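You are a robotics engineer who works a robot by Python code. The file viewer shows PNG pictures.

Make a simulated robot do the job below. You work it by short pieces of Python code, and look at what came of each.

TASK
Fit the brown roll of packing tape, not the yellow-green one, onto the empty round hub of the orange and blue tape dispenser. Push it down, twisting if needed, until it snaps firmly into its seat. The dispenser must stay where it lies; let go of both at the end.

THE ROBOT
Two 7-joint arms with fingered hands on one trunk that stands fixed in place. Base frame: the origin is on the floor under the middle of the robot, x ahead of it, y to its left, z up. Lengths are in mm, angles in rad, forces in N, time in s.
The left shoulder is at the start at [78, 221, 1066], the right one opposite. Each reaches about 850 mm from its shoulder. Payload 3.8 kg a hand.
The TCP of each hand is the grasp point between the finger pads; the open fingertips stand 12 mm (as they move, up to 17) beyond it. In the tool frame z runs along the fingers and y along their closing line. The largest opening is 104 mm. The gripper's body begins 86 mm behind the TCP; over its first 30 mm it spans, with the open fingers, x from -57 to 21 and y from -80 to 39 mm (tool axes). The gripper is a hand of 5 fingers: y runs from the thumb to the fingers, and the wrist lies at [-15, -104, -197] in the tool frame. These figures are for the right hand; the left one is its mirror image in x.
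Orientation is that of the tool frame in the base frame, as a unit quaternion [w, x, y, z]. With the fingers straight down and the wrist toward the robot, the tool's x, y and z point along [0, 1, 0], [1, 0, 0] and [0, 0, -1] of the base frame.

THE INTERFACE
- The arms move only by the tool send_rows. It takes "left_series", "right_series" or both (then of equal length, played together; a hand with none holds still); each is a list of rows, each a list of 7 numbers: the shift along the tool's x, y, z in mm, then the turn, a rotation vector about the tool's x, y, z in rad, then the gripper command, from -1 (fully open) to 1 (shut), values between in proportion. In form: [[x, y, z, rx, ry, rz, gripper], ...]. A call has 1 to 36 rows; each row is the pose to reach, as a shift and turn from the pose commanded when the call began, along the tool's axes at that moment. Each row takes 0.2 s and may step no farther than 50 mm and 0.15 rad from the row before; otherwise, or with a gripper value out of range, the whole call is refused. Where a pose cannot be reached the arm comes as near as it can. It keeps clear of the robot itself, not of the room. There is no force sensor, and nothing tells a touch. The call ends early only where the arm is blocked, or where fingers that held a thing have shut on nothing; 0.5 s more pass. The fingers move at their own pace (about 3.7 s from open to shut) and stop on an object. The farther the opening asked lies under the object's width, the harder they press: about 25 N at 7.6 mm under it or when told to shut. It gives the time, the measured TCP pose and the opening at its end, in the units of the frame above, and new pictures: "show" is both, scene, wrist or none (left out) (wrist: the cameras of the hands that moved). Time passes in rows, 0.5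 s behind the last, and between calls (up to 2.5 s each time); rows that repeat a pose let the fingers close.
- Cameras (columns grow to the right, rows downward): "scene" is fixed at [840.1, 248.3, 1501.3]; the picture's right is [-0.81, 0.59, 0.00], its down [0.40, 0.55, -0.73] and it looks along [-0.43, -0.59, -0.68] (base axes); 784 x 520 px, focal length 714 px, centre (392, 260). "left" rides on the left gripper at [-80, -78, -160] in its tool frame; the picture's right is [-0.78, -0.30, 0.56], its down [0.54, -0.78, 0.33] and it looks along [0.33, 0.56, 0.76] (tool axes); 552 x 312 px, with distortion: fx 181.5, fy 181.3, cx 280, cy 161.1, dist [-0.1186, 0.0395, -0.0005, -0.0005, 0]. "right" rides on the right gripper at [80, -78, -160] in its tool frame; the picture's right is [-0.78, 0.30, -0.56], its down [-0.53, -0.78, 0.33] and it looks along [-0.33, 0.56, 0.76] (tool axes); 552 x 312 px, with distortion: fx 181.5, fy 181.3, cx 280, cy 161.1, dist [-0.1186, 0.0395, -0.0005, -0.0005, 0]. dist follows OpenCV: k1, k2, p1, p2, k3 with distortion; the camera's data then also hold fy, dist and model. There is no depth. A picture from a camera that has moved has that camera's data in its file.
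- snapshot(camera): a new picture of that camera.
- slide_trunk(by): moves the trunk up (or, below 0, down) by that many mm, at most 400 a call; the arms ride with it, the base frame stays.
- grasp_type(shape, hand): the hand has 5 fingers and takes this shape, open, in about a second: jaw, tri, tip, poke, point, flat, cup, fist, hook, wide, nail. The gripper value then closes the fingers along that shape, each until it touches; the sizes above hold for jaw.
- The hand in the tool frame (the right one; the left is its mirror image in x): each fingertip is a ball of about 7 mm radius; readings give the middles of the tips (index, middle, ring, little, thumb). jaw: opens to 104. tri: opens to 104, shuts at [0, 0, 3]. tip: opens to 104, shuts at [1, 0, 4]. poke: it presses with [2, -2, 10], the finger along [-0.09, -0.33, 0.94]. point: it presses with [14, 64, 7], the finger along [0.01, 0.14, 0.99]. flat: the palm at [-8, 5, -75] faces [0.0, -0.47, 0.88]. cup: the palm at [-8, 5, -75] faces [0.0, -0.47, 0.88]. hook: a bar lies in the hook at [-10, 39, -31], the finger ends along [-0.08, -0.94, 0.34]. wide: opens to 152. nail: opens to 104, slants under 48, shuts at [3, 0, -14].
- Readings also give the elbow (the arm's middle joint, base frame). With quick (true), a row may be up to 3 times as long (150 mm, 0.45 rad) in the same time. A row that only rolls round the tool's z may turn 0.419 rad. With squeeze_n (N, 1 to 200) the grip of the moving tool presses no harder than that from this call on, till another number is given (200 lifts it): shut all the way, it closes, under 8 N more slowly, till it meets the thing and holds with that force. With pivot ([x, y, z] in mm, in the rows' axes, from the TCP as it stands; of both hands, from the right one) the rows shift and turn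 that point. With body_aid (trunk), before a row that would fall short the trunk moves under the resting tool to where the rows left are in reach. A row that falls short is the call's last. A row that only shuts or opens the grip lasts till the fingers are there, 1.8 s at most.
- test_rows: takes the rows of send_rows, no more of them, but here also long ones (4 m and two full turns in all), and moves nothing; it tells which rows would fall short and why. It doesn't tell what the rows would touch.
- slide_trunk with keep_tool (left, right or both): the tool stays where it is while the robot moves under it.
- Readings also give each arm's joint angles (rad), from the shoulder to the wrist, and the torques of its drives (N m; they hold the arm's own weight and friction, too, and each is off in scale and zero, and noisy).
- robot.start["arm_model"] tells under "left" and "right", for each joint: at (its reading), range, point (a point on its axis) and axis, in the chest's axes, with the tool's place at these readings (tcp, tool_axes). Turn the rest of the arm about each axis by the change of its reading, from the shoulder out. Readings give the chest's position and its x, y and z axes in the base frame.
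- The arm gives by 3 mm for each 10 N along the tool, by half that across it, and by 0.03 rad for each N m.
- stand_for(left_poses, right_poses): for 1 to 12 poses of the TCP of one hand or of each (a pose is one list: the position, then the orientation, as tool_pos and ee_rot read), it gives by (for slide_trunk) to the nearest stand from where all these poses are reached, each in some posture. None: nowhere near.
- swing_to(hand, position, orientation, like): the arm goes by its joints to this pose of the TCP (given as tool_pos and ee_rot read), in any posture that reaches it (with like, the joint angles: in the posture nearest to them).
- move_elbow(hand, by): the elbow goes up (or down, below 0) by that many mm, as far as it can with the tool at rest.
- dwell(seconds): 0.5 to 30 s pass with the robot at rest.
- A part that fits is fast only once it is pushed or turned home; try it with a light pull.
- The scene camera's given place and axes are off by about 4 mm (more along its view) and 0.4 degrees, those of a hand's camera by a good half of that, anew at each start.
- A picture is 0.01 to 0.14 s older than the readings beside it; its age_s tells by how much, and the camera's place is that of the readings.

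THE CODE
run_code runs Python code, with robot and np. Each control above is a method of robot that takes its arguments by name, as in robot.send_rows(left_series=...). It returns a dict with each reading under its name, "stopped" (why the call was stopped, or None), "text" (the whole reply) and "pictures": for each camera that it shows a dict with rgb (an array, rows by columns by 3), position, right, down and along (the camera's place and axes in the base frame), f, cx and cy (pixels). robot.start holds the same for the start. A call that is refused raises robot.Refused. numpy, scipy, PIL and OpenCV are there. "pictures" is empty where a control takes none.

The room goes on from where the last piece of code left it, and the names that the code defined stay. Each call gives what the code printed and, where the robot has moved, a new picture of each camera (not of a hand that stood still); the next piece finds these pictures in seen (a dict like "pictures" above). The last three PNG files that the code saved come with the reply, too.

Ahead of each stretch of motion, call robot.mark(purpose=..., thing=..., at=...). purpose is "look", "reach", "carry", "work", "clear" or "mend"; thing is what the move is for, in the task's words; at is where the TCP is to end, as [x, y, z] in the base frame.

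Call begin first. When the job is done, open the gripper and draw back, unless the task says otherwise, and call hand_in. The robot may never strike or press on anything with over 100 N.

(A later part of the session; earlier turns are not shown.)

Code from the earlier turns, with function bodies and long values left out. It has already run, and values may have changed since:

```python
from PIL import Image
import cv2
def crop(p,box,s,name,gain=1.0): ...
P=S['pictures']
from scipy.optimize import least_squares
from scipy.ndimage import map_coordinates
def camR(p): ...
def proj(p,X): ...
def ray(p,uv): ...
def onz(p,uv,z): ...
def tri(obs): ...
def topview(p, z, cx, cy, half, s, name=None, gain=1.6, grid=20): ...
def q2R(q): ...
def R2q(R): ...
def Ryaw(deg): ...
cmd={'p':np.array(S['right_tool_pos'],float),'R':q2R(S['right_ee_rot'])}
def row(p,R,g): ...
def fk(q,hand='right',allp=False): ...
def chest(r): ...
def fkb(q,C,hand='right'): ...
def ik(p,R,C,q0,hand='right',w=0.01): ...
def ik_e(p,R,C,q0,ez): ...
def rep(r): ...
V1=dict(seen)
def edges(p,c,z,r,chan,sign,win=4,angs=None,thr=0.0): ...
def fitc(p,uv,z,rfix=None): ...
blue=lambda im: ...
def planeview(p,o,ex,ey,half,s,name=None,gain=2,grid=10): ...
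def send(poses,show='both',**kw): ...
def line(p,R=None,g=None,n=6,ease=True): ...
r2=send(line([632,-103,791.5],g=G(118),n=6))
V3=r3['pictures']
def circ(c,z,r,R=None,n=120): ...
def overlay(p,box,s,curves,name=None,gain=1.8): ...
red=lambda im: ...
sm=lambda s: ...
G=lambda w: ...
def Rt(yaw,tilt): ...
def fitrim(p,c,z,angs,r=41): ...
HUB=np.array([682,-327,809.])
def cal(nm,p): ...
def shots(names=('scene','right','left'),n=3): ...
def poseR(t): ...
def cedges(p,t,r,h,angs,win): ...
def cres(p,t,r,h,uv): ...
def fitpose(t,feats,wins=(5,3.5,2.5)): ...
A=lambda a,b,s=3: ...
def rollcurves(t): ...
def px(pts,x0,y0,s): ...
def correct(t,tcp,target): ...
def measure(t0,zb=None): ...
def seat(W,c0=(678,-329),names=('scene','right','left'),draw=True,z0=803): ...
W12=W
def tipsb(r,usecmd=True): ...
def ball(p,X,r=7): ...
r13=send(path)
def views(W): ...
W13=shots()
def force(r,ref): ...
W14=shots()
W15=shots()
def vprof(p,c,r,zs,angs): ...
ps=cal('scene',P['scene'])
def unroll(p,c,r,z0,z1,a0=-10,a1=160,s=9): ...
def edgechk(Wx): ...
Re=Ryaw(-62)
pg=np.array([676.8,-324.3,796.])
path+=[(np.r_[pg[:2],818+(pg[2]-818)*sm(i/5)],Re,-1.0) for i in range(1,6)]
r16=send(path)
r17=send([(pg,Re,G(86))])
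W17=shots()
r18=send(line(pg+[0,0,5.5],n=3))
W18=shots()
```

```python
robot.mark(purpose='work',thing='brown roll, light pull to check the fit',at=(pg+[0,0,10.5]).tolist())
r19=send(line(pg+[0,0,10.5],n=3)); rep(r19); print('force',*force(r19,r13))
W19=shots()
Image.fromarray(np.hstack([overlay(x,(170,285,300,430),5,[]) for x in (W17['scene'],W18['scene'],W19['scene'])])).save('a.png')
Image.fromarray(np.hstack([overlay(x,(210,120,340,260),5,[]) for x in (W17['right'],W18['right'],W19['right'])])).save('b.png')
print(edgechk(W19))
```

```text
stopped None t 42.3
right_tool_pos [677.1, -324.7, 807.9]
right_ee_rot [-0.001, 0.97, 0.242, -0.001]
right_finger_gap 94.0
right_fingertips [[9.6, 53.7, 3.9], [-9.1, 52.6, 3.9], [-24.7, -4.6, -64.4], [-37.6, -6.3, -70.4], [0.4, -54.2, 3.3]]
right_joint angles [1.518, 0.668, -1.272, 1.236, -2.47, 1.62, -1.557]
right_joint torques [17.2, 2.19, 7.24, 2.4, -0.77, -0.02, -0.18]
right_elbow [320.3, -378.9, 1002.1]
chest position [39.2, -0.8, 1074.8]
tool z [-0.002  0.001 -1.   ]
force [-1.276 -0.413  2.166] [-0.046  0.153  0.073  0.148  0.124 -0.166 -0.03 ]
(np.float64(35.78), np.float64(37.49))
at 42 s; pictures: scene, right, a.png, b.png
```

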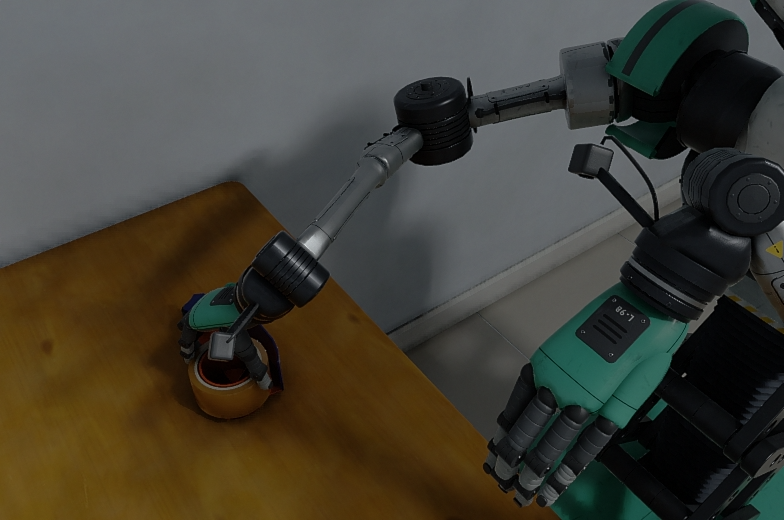

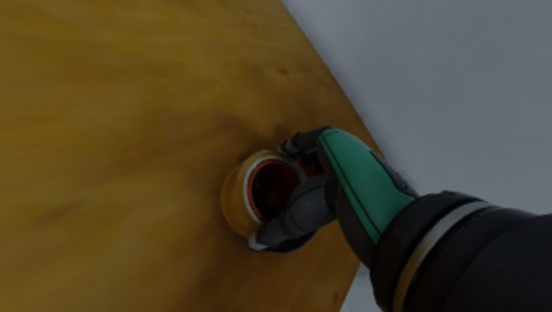

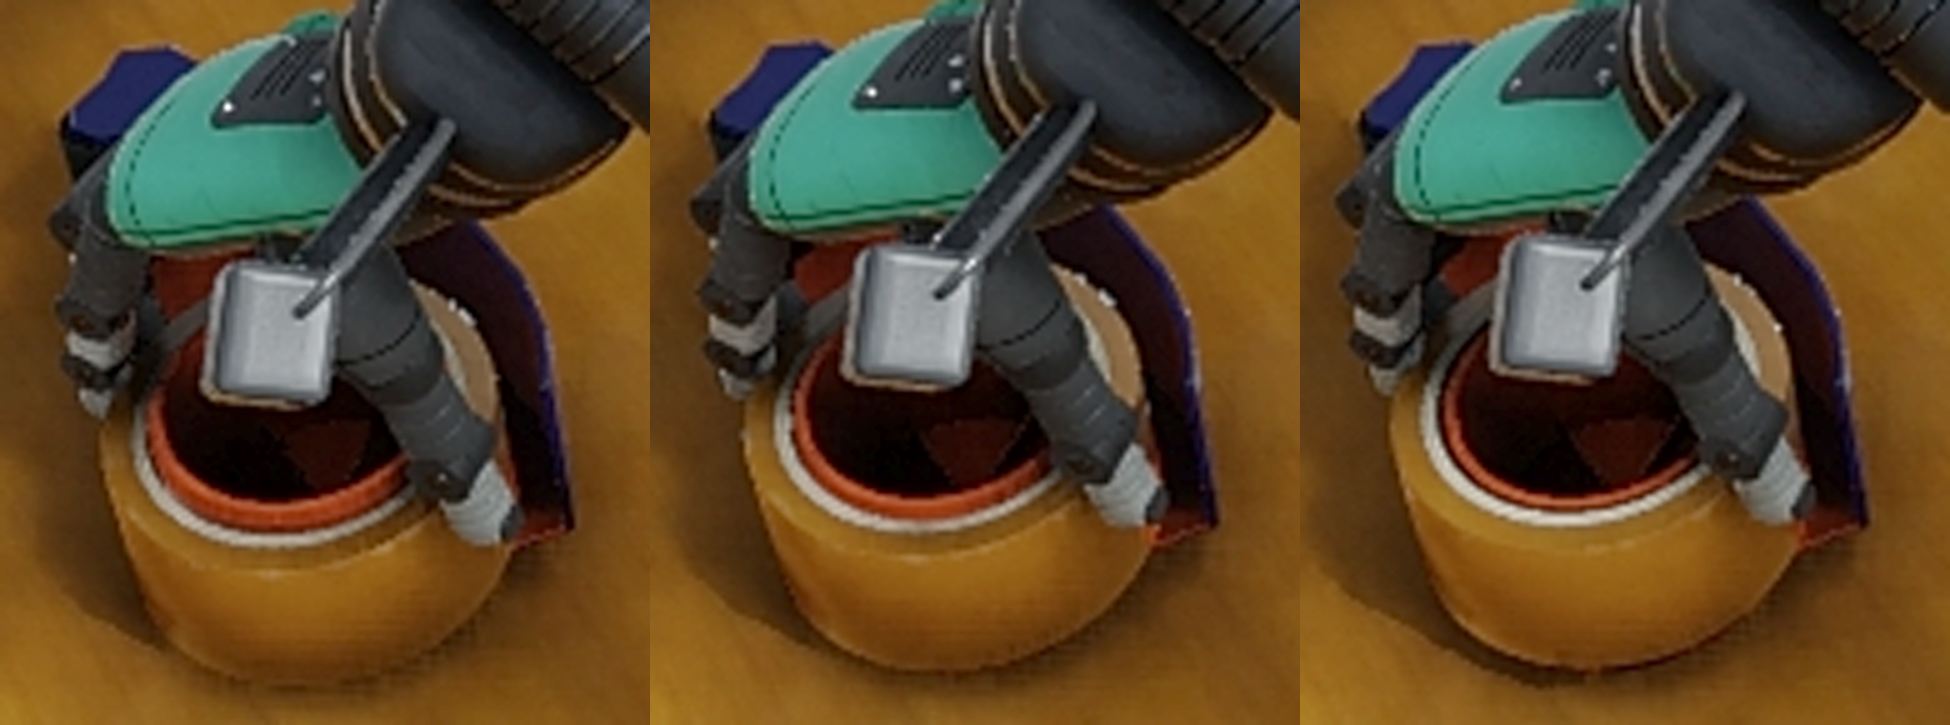

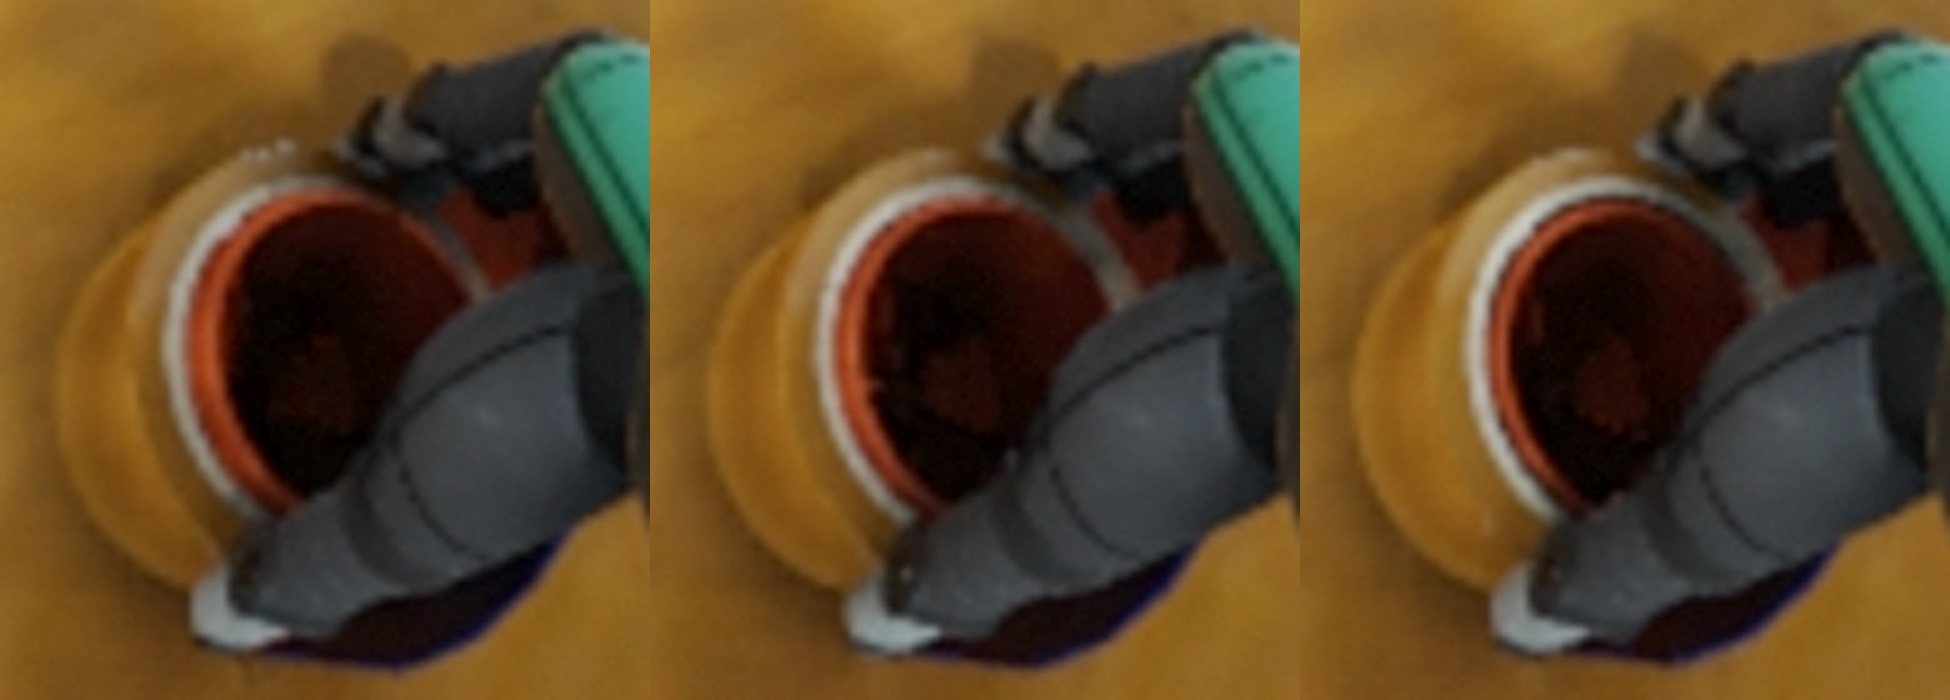

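```python
def hubfit(Wx,c=(676,-324)):
    p=Wx['scene']
    for it in range(4):
        uv=edges(p,c,809,33,red,1,win=3-.4*it,angs=A(-60,112,2)); h,e=fitc(p,uv,809,rfix=32.95); c=h[:2]
    return c,e
def rollfit(Wx,t0):
    p=Wx['scene']; c=t0[:2]; z=t0[2]
    for it in range(3):
        uv=edges(p,c,z,41,blue,-1,win=3.5-.5*it,angs=A(-50,105,2)); h,e=fitc(p,uv,z,rfix=41); c=h[:2]
    return np.r_[c,z],e
def handfit(Wx,z,c=(677,-327)):
    p=Wx['right']
    for it in range(4):
        uv=edges(p,c,811,33,red,1,win=3.5-.5*it,angs=A(-130,100,2)); h,e=fitc(p,uv,811); c=h[:2]
    zh=least_squares(lambda z:fitc(p,uv,z[0])[0][2]-32.8,[811.],diff_step=1e-3).x[0]; hh=fitc(p,uv,zh)[0]
    for it in range(4):
        uv=edges(p,c,z,41,blue,-1,win=3.5-.5*it,angs=A(-75,100,2)); g,e2=fitc(p,uv,z); c=g[:2]
    zr=least_squares(lambda z:fitc(p,uv,z[0])[0][2]-41.1,[float(z)],diff_step=1e-3).x[0]
    return np.r_[hh[:2],zh],np.r_[fitc(p,uv,zr)[0][:2],zr],round(e,2),round(e2,2)
for nm,Wx,z in (('13',W13,800),('15',W15,800),('17',W17,800),('18',W18,804),('19',W19,808)):
    c,e=hubfit(Wx); print(nm,'hub',c,round(e,2),'roll',*rollfit(Wx,np.r_[c,z]),'| hand',*handfit(Wx,z+2))
views(W19)
```

```text
13 hub [ 677.955 -323.801] 0.17 roll [ 676.36  -324.541  800.   ] 0.1834711217807019 | hand [ 677.57  -326.371  812.523] [ 676.784 -329.108  799.648] 0.36 0.16
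15 hub [ 677.996 -323.757] 0.16 roll [ 676.452 -324.586  800.   ] 0.19630933196059885 | hand [ 678.356 -328.733  810.671] [ 677.464 -328.607  803.763] 0.21 0.15
17 hub [ 676.193 -321.036] 0.17 roll [ 676.142 -323.155  800.   ] 0.17063485606878714 | hand [ 676.771 -324.582  808.598] [ 677.03  -325.937  801.189] 0.15 0.2
18 hub [ 676.761 -323.29 ] 0.14 roll [ 676.468 -325.123  804.   ] 0.11999818432398257 | hand [ 676.968 -326.318  811.751] [ 676.96  -328.514  806.159] 0.26 0.13
19 hub [ 676.745 -323.346] 0.16 roll [ 676.846 -324.093  808.   ] 0.16501371180284963 | hand [ 676.719 -328.723  808.338] [ 677.303 -327.445  810.705] 0.11 0.1
at 42 s; pictures: a.png, b.png, c.png
```

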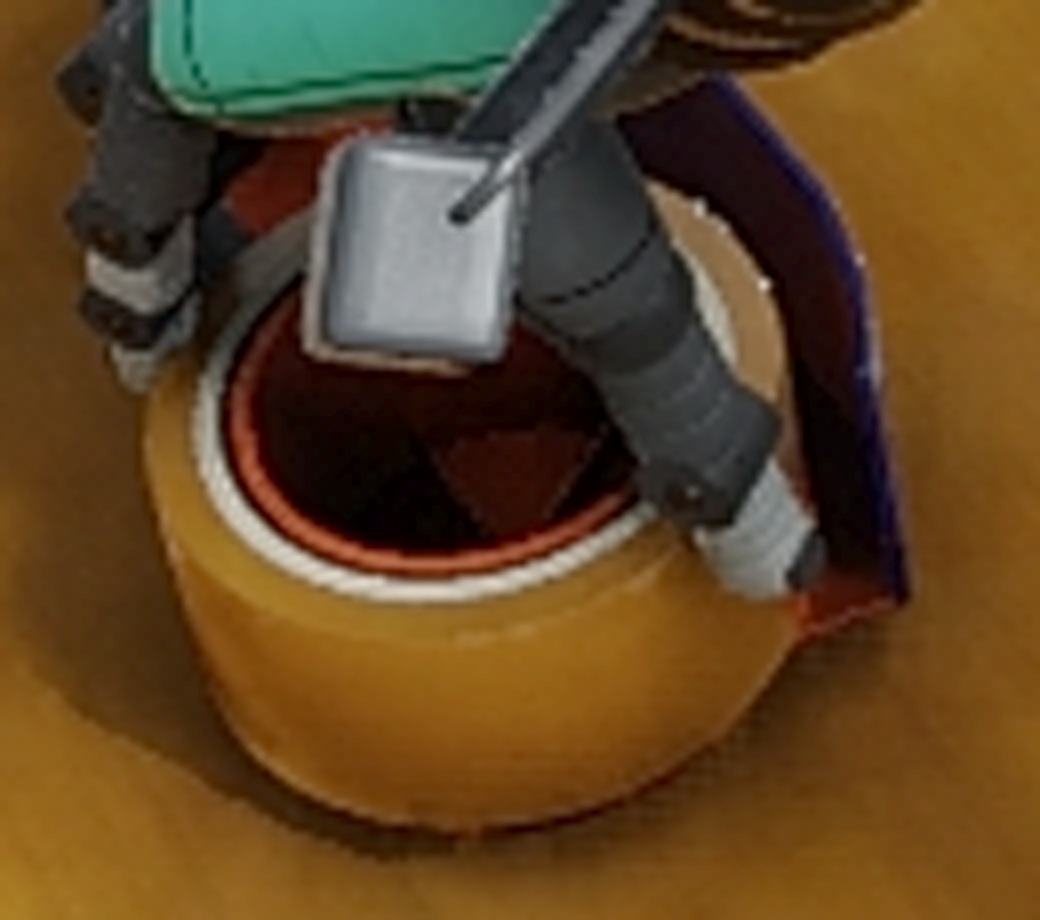

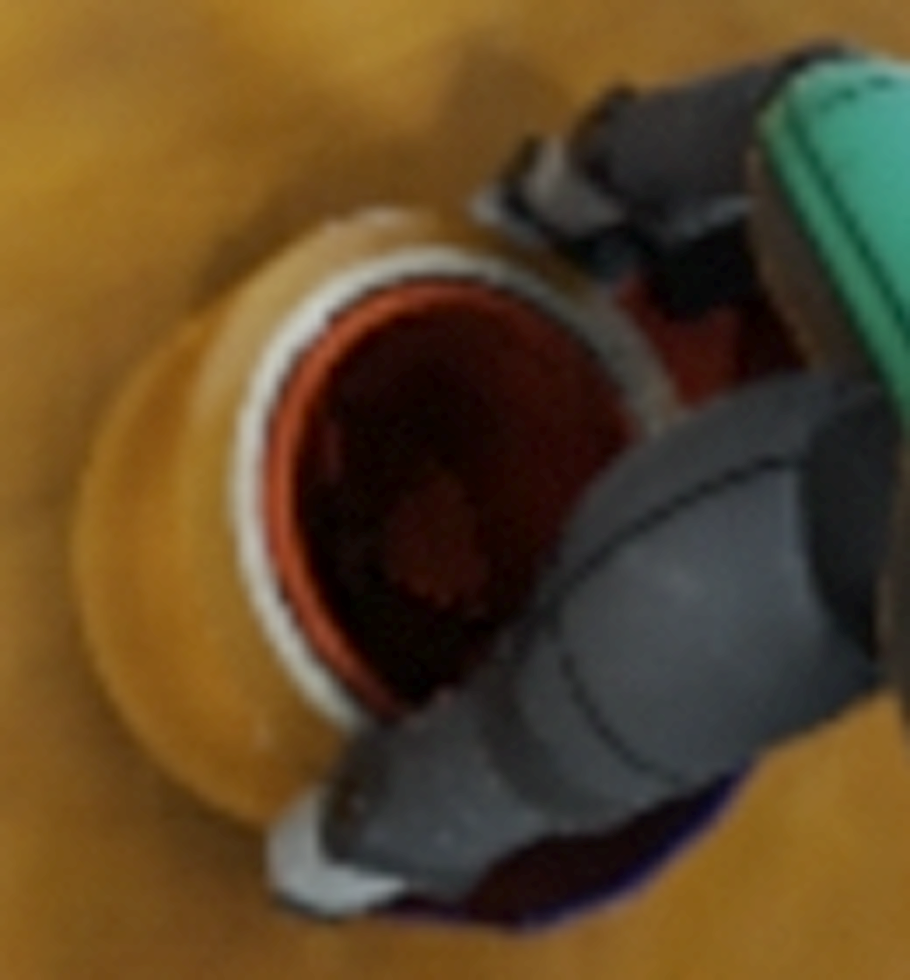

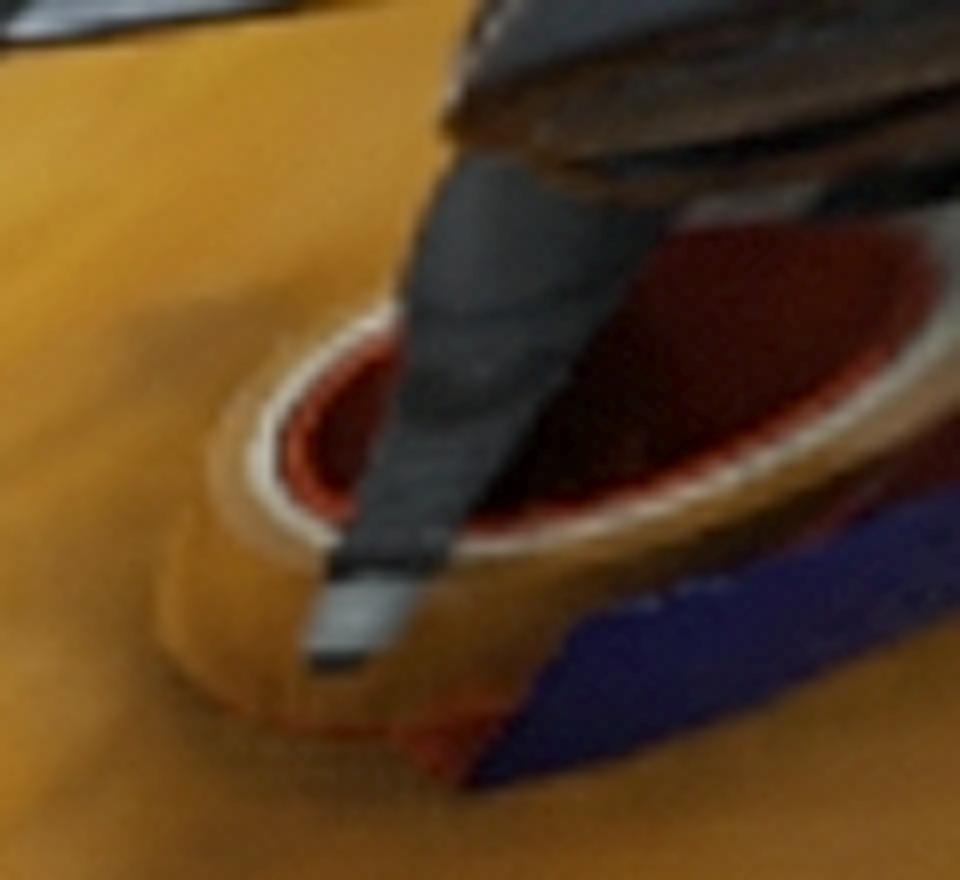

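```python
robot.mark(purpose='work',thing='brown roll, lifted clear and pressed home again',at=[676.8,-324.8,790])
up=pg+[0,-0.3,26]
path=line(up,n=4)
path+=[(np.r_[pg[0],pg[1]-0.5,up[2]+(792-up[2])*sm(i/14)],Re,cmd['g']) for i in range(1,15)]
r20=send(path); rep(r20); print('force',*force(r20,r13))
W20=shots(); views(W20)
c,e=hubfit(W20); print('hub',c,round(e,2),'roll',*rollfit(W20,np.r_[c,800]),'| hand',*handfit(W20,802))
```

```text
stopped None t 46.0
right_tool_pos [677.2, -326.0, 797.9]
right_ee_rot [-0.001, 0.971, 0.24, 0.002]
right_finger_gap 94.6
right_fingertips [[9.6, 53.7, 3.9], [-9.4, 53.5, 4.8], [-24.7, -4.6, -64.4], [-37.6, -6.3, -70.4], [-0.9, -53.6, 3.3]]
right_joint angles [1.508, 0.665, -1.281, 1.222, -2.475, 1.597, -1.546]
right_joint torques [11.6, 1.26, 4.69, 2.57, 0.24, -0.16, -0.19]
right_elbow [315.6, -379.7, 1001.3]
chest position [38.5, -1.0, 1074.5]
tool z [ 0.003  0.003 -1.   ]
force [-1.783  1.008 -6.709] [-0.177  0.37   0.107  0.57  -0.093 -0.329  0.051]
hub [ 677.014 -323.104] 0.16 roll [ 677.248 -324.891  800.   ] 0.15805745896923185 | hand [ 677.17  -326.856  808.663] [ 677.52  -327.306  802.468] 0.14 0.14
at 46 s; pictures: scene, right, a.png, b.png, c.png
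```

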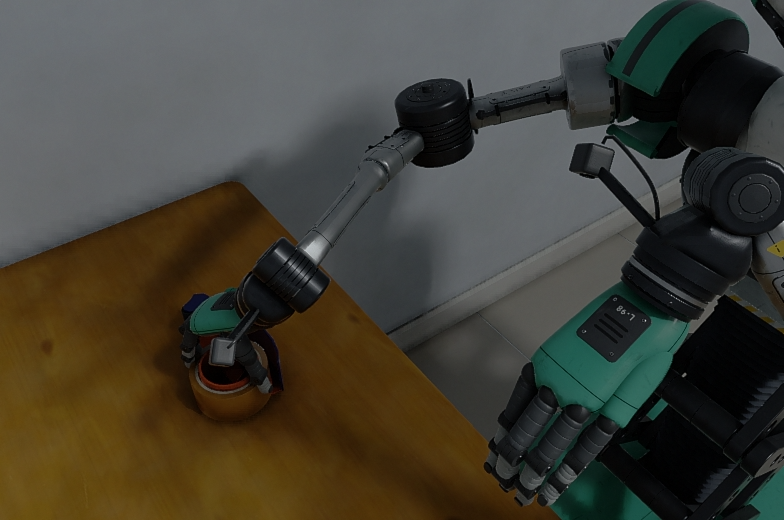

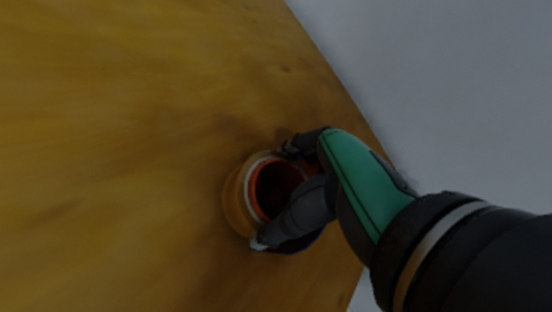

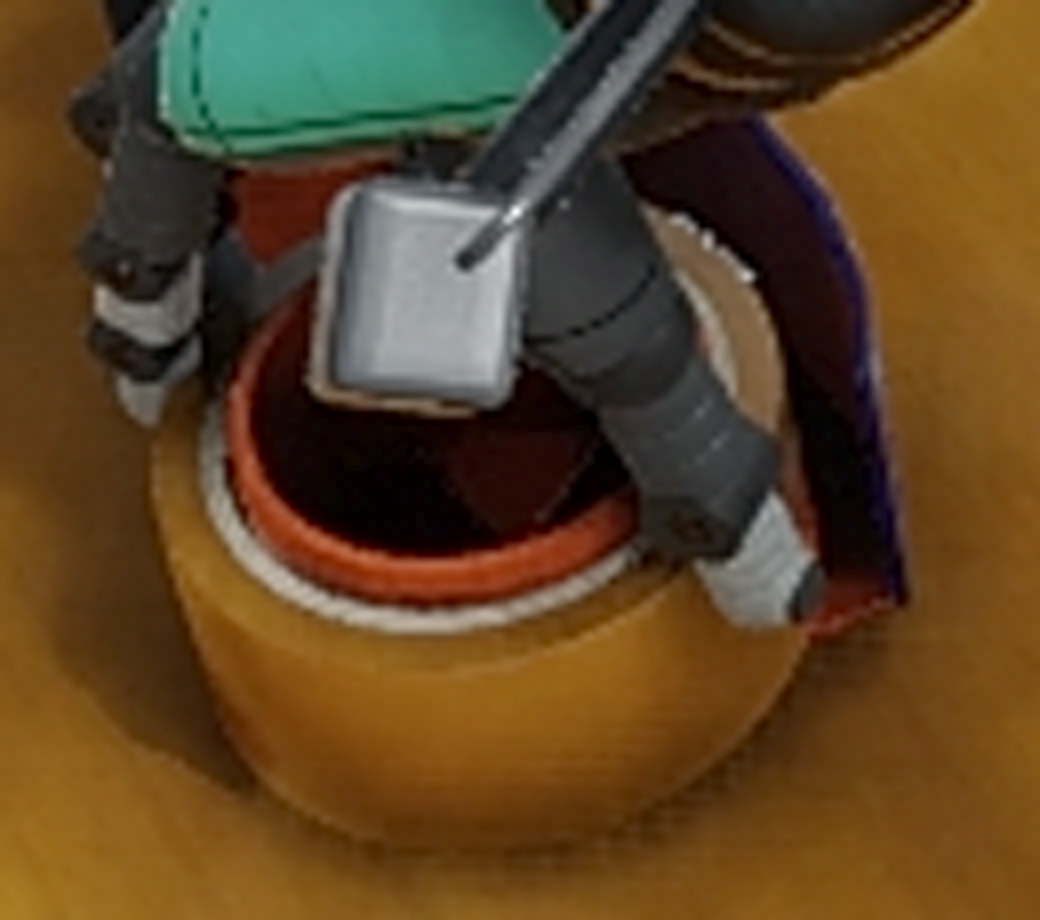

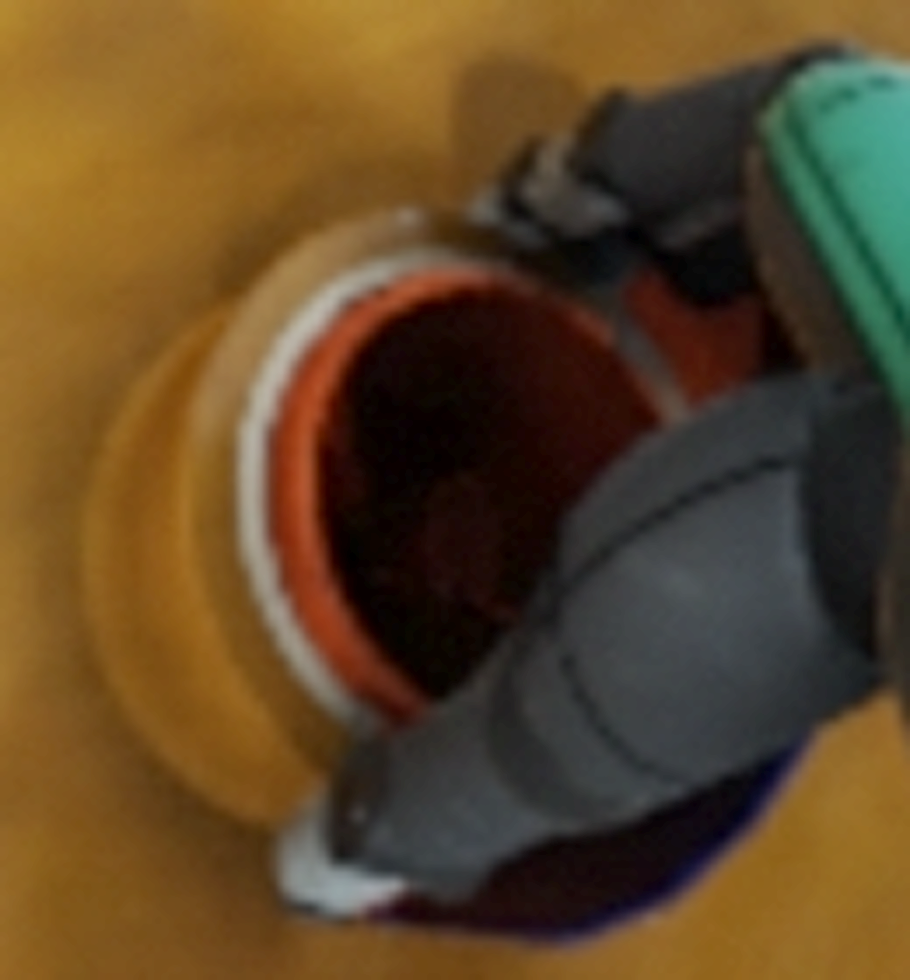

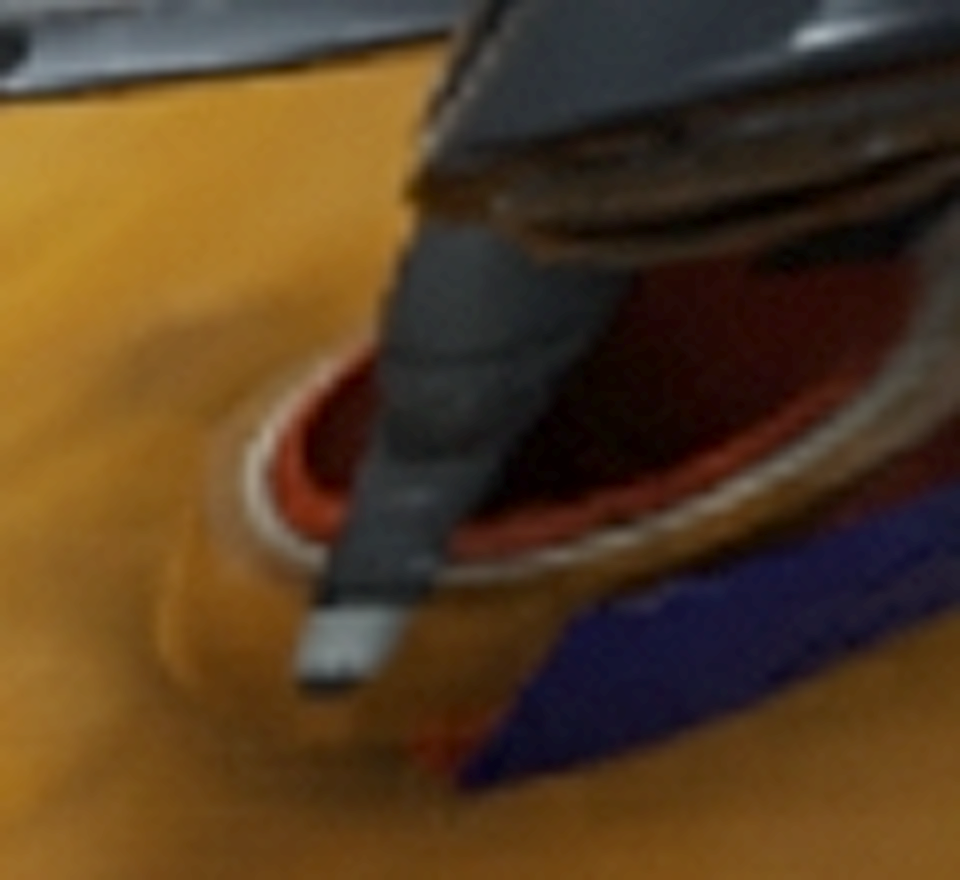

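```python
pn=np.array([676.8,-324.0,772.])
robot.mark(purpose='work',thing='brown roll, pushed and twisted into its seat',at=pn.tolist())
r21=send(line(pn,Rt(-70,-2.6),n=9)); rep(r21); print('force',*force(r21,r13))
W21=shots(); views(W21)
c,e=hubfit(W21); print('hub',c,round(e,2),'roll',*rollfit(W21,np.r_[c,800]),'| hand',*handfit(W21,802))
```

```text
stopped None t 47.9
right_tool_pos [679.4, -323.9, 795.5]
right_ee_rot [-0.01, 0.983, 0.183, 0.007]
right_finger_gap 93.6
right_fingertips [[10.4, 53.2, 4.5], [-6.8, 54.5, 2.3], [-24.7, -4.6, -64.4], [-37.6, -6.3, -70.4], [-7.9, -51.9, 2.4]]
right_joint angles [1.51, 0.607, -1.271, 1.127, -2.47, 1.63, -1.473]
right_joint torques [-3.44, 0.72, -2.38, -1.04, 3.49, 0.58, -0.1]
right_elbow [326.4, -362.5, 998.5]
chest position [35.4, 1.3, 1076.2]
tool z [ 0.01   0.022 -1.   ]
force [ -2.828   0.107 -31.882] [ 0.32  -0.056 -0.362 -0.359  0.663 -0.019  0.424]
hub [ 676.809 -322.645] 0.11 roll [ 676.994 -324.4    800.   ] 0.11795360523635168 | hand [ 678.024 -327.331  809.138] [ 678.409 -329.287  799.643] 0.15 0.2
at 48 s; pictures: scene, right, a.png, b.png, c.png
```

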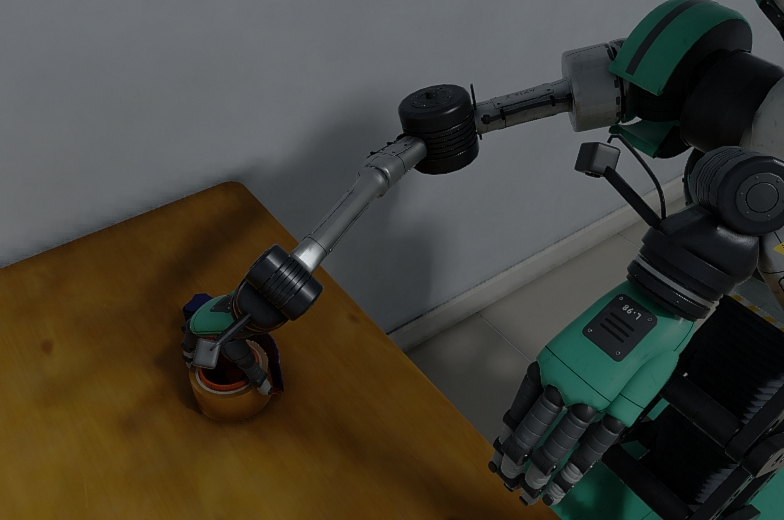

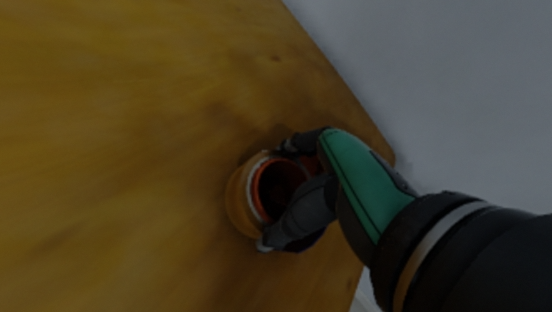

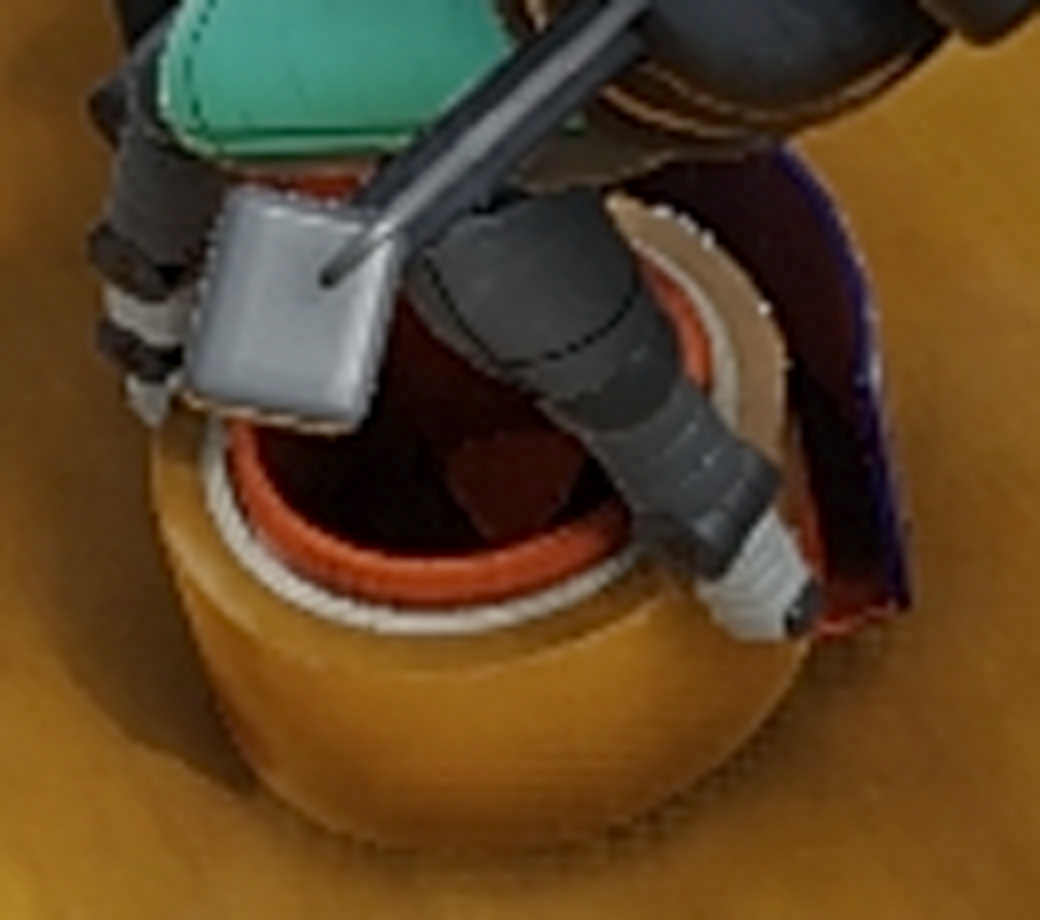

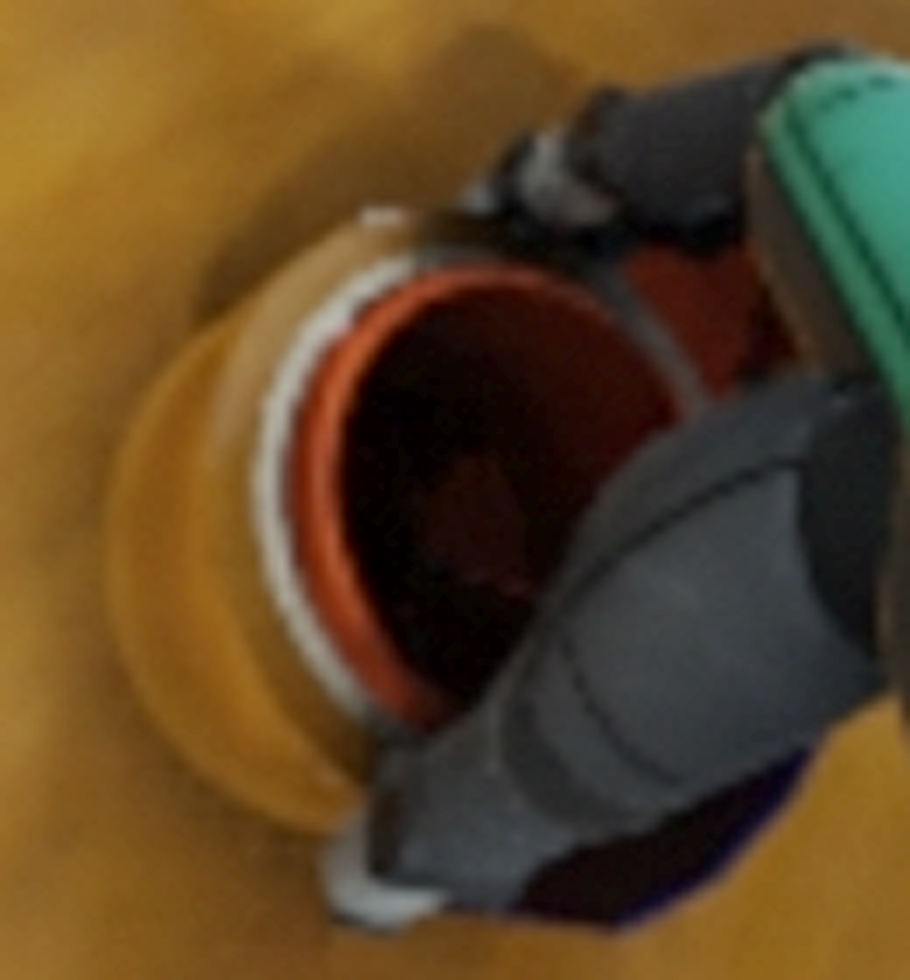

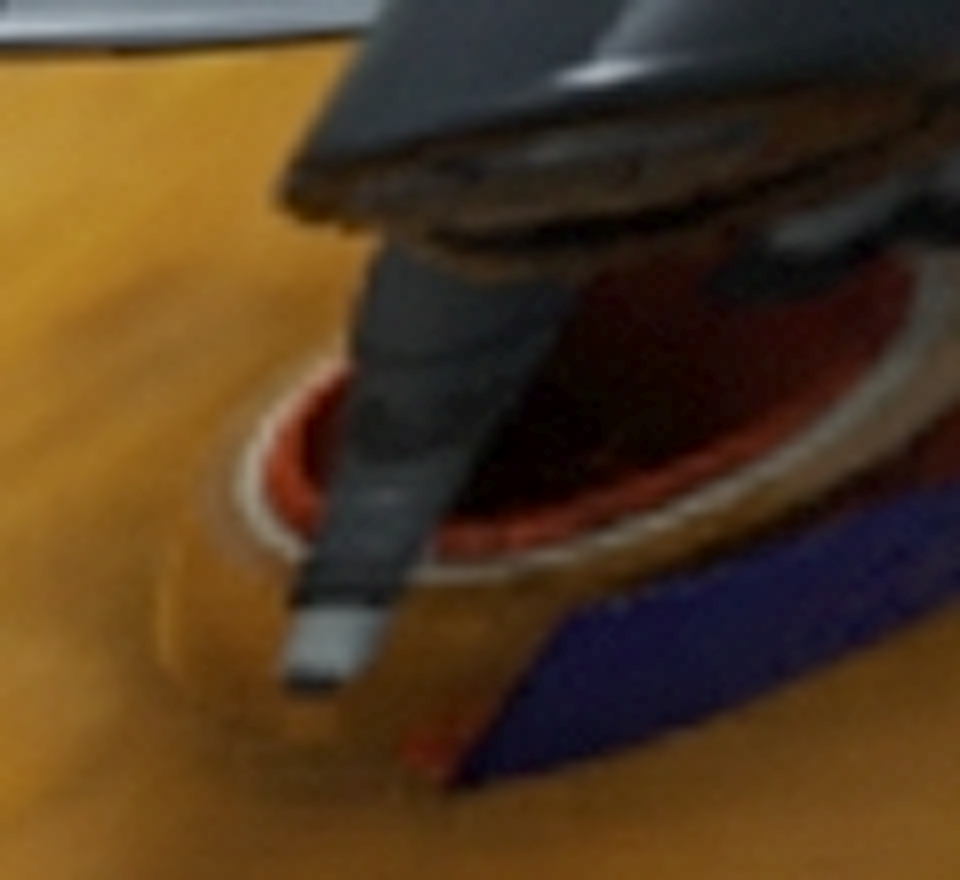

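```python
robot.mark(purpose='work',thing='brown roll, light pull to check the fit',at=[676.8,-324.3,803])
r22=send(line([676.8,-324.3,803],Re,n=10)); rep(r22); print('force',*force(r22,r13))
W22=shots()
c,e=hubfit(W22); print('hub',c,round(e,2),'roll',*rollfit(W22,np.r_[c,803]),'| hand',*handfit(W22,807))
Image.fromarray(np.hstack([overlay(x,(170,285,300,430),5,[]) for x in (W20['scene'],W21['scene'],W22['scene'])])).save('a.png')
Image.fromarray(np.hstack([overlay(x,(210,120,340,260),5,[]) for x in (W20['right'],W21['right'],W22['right'])])).save('b.png')
```

```text
stopped None t 50.2
right_tool_pos [676.6, -324.8, 803.7]
right_ee_rot [-0.001, 0.971, 0.24, 0.001]
right_finger_gap 93.3
right_fingertips [[10.0, 53.5, 4.9], [-8.8, 55.0, 4.8], [-24.7, -4.6, -64.4], [-37.6, -6.3, -70.4], [-5.0, -53.2, 3.3]]
right_joint angles [1.52, 0.672, -1.285, 1.237, -2.464, 1.611, -1.545]
right_joint torques [17.35, 2.21, 7.44, 2.5, -0.81, -0.05, -0.15]
right_elbow [317.3, -379.5, 1002.7]
chest position [40.8, 0.0, 1074.9]
tool z [ 0.001  0.002 -1.   ]
force [-1.308 -0.356  2.535] [-0.105  0.194  0.167  0.201  0.109 -0.193 -0.003]
hub [ 676.103 -323.729] 0.11 roll [ 675.162 -328.158  803.   ] 0.2952204105435001 | hand [ 675.251 -328.608  808.916] [ 675.157 -328.482  810.113] 0.12 0.12
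at 50 s; pictures: scene, right, left, a.png, b.png
```

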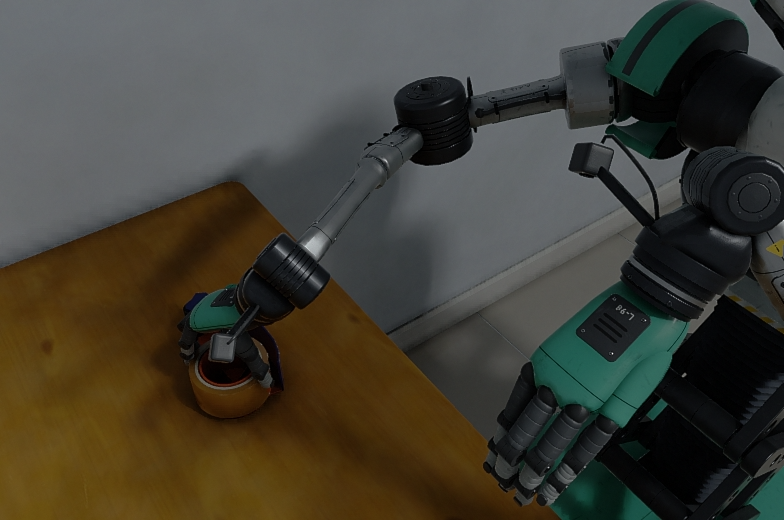

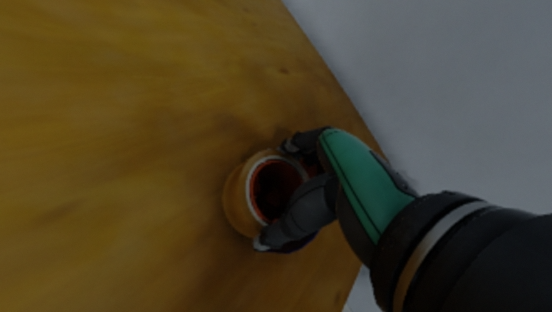

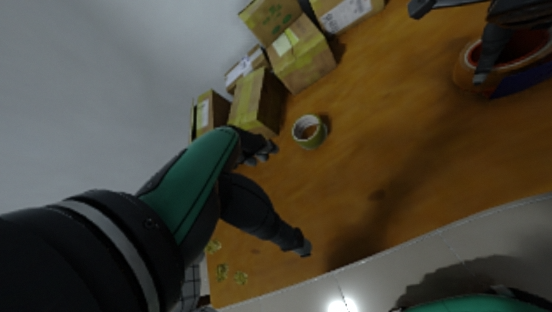

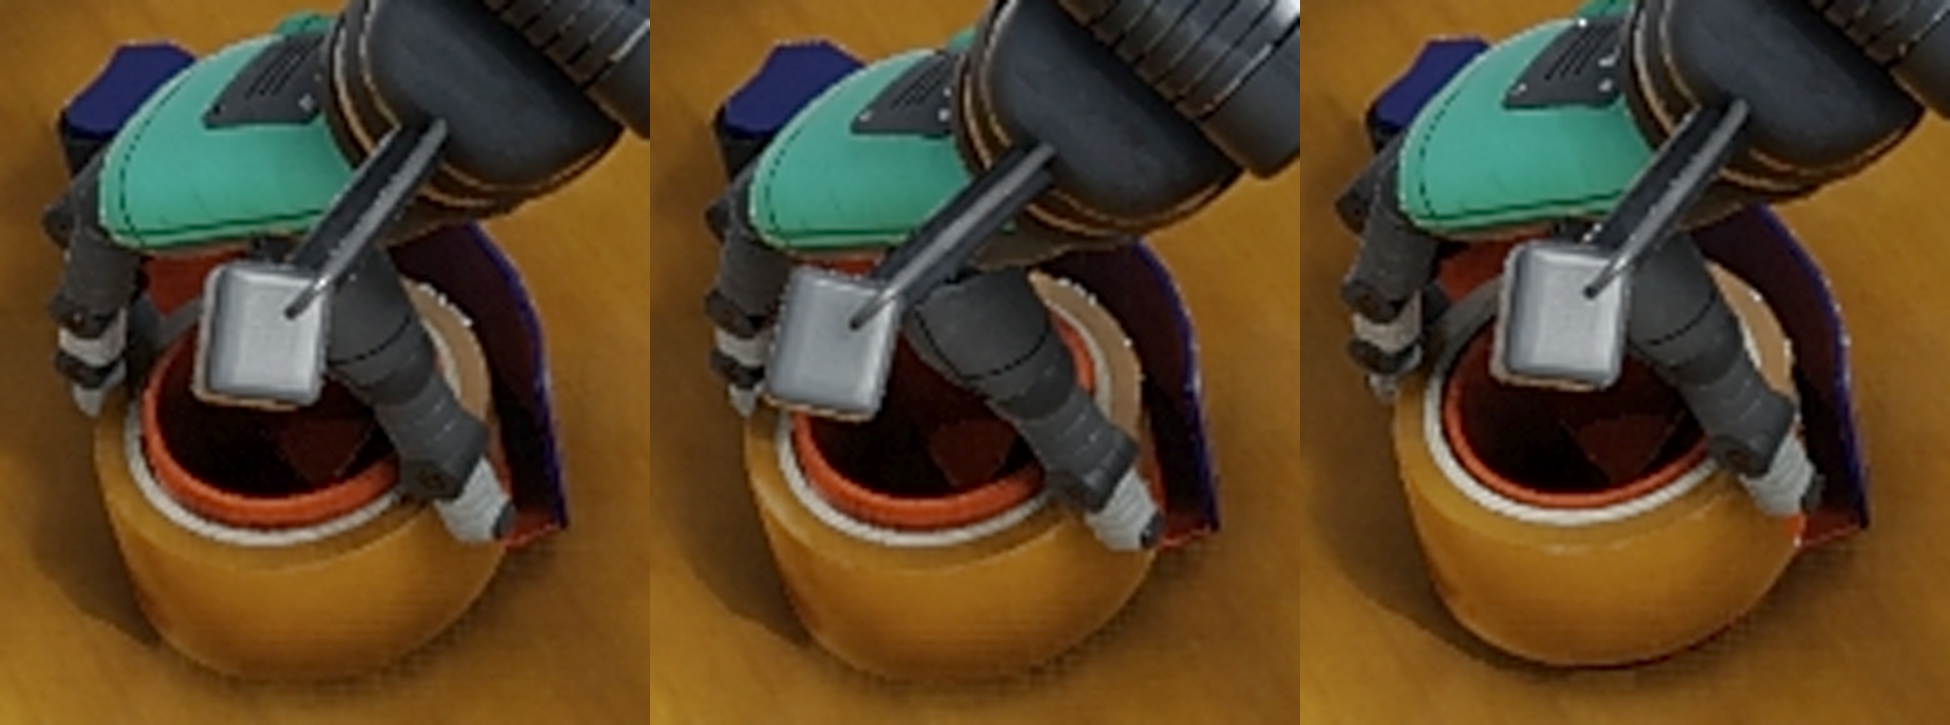

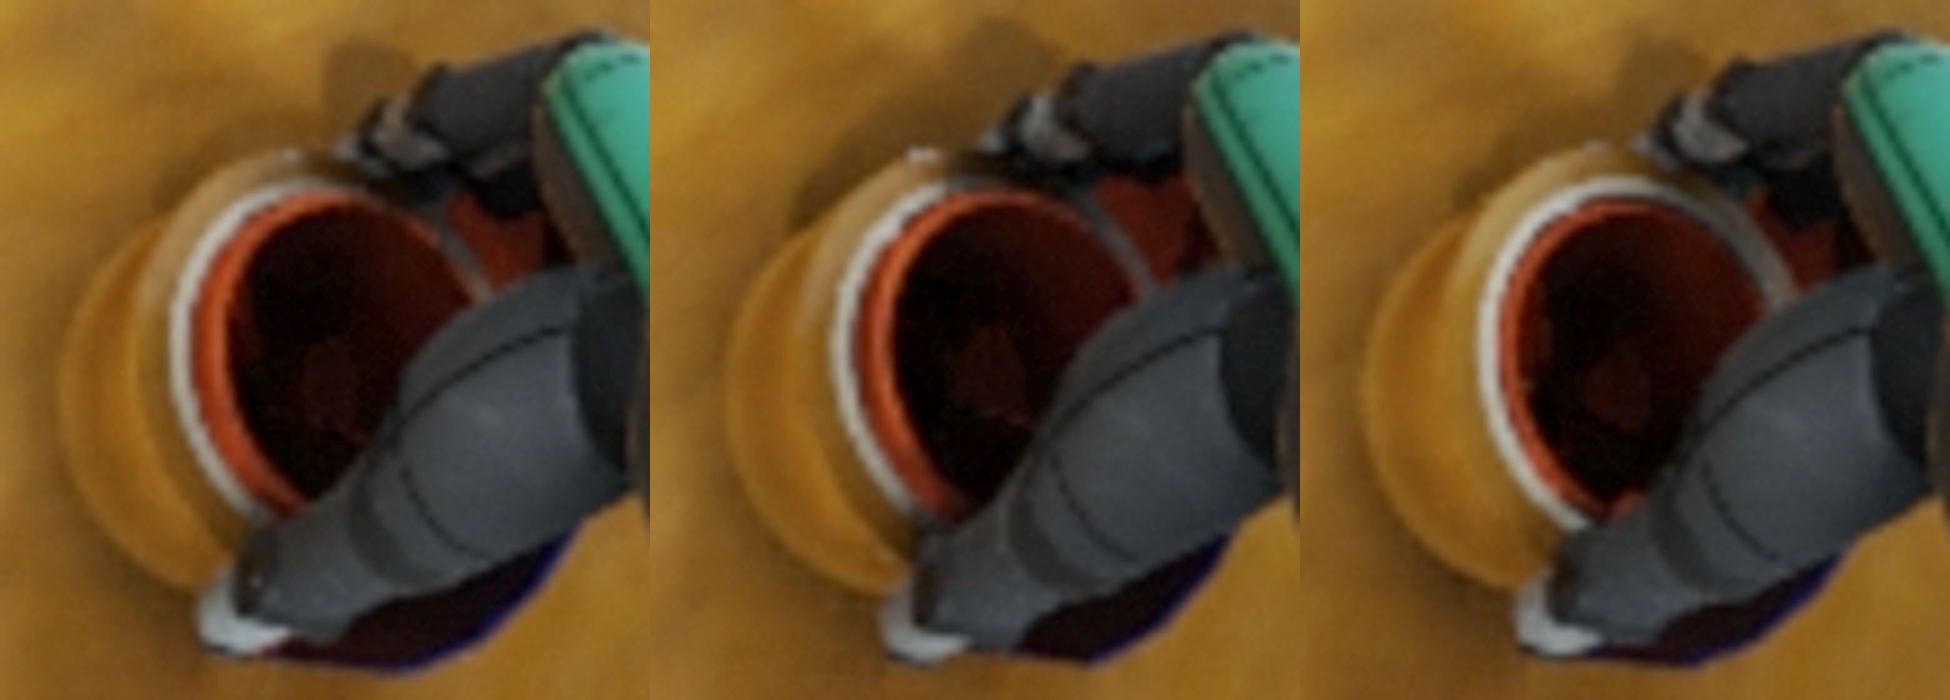

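```python
robot.mark(purpose='work',thing='brown roll, lifted clear to be pressed home again',at=[676.8,-324.3,860])
r23=send(line([676.8,-324.3,815],n=4)); print('force',*force(r23,r13),r23['right_fingertips'])
W23=shots(('scene','right'))
def shift(a,b,box):
    x0,y0,x1,y1=box; m=10
    T=a['rgb'][y0:y1,x0:x1]; I=b['rgb'][y0-m:y1+m,x0-m:x1+m]
    T=cv2.resize(T,None,fx=5,fy=5,interpolation=cv2.INTER_CUBIC); I=cv2.resize(I,None,fx=5,fy=5,interpolation=cv2.INTER_CUBIC)
    s=cv2.matchTemplate(I,T,cv2.TM_CCOEFF_NORMED); _,v,_,l=cv2.minMaxLoc(s); return np.array(l)/5-m,round(v,2)
d,v=shift(W22['scene'],W23['scene'],(273,372,292,398)); print('guard corner shift px',d,v)
if np.abs(d).max()<2:
    r24=send(line([676.8,-324.3,842],n=6)); rep(r24); print('force',*force(r24,r13))
    W24=shots(); print(shift(W22['scene'],W24['scene'],(273,372,292,398)))
    Image.fromarray(np.hstack([overlay(x,(160,275,300,430),5,[]) for x in (W23['scene'],W24['scene'])])).save('a.png')
    Image.fromarray(np.hstack([overlay(x,(210,120,340,260),5,[]) for x in (W22['right'],W23['right'],W24['right'])])).save('b.png')
else: views(shots())
```

```text
force [-1.403 -0.058  2.012] [-0.106  0.138  0.162  0.159  0.036 -0.129 -0.017] [[10.9, 53.1, 4.5], [-8.4, 54.1, 3.9], [-24.7, -4.6, -64.4], [-37.6, -6.3, -70.4], [-6.8, -53.6, 2.3]]
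guard corner shift px [0.2 0. ] 0.97
stopped None t 52.9
right_tool_pos [676.5, -323.3, 844.2]
right_ee_rot [-0.001, 0.971, 0.24, 0.001]
right_finger_gap 93.3
right_fingertips [[10.0, 53.1, 4.1], [-7.7, 55.6, 3.9], [-24.7, -4.6, -64.4], [-37.6, -6.3, -70.4], [-4.8, -52.9, 3.2]]
right_joint angles [1.581, 0.681, -1.265, 1.26, -2.438, 1.677, -1.58]
right_joint torques [17.04, 2.07, 7.33, 2.65, -0.76, -0.04, -0.15]
right_elbow [318.3, -383.6, 1020.1]
chest position [40.9, 0.0, 1074.9]
tool z [ 0.001  0.002 -1.   ]
force [-1.576 -0.097  2.076] [-0.133  0.221  0.176  0.28   0.047 -0.204  0.01 ]
(array([ 0.2, -0.4]), 0.97)
at 53 s; pictures: scene, right, a.png, b.png
```

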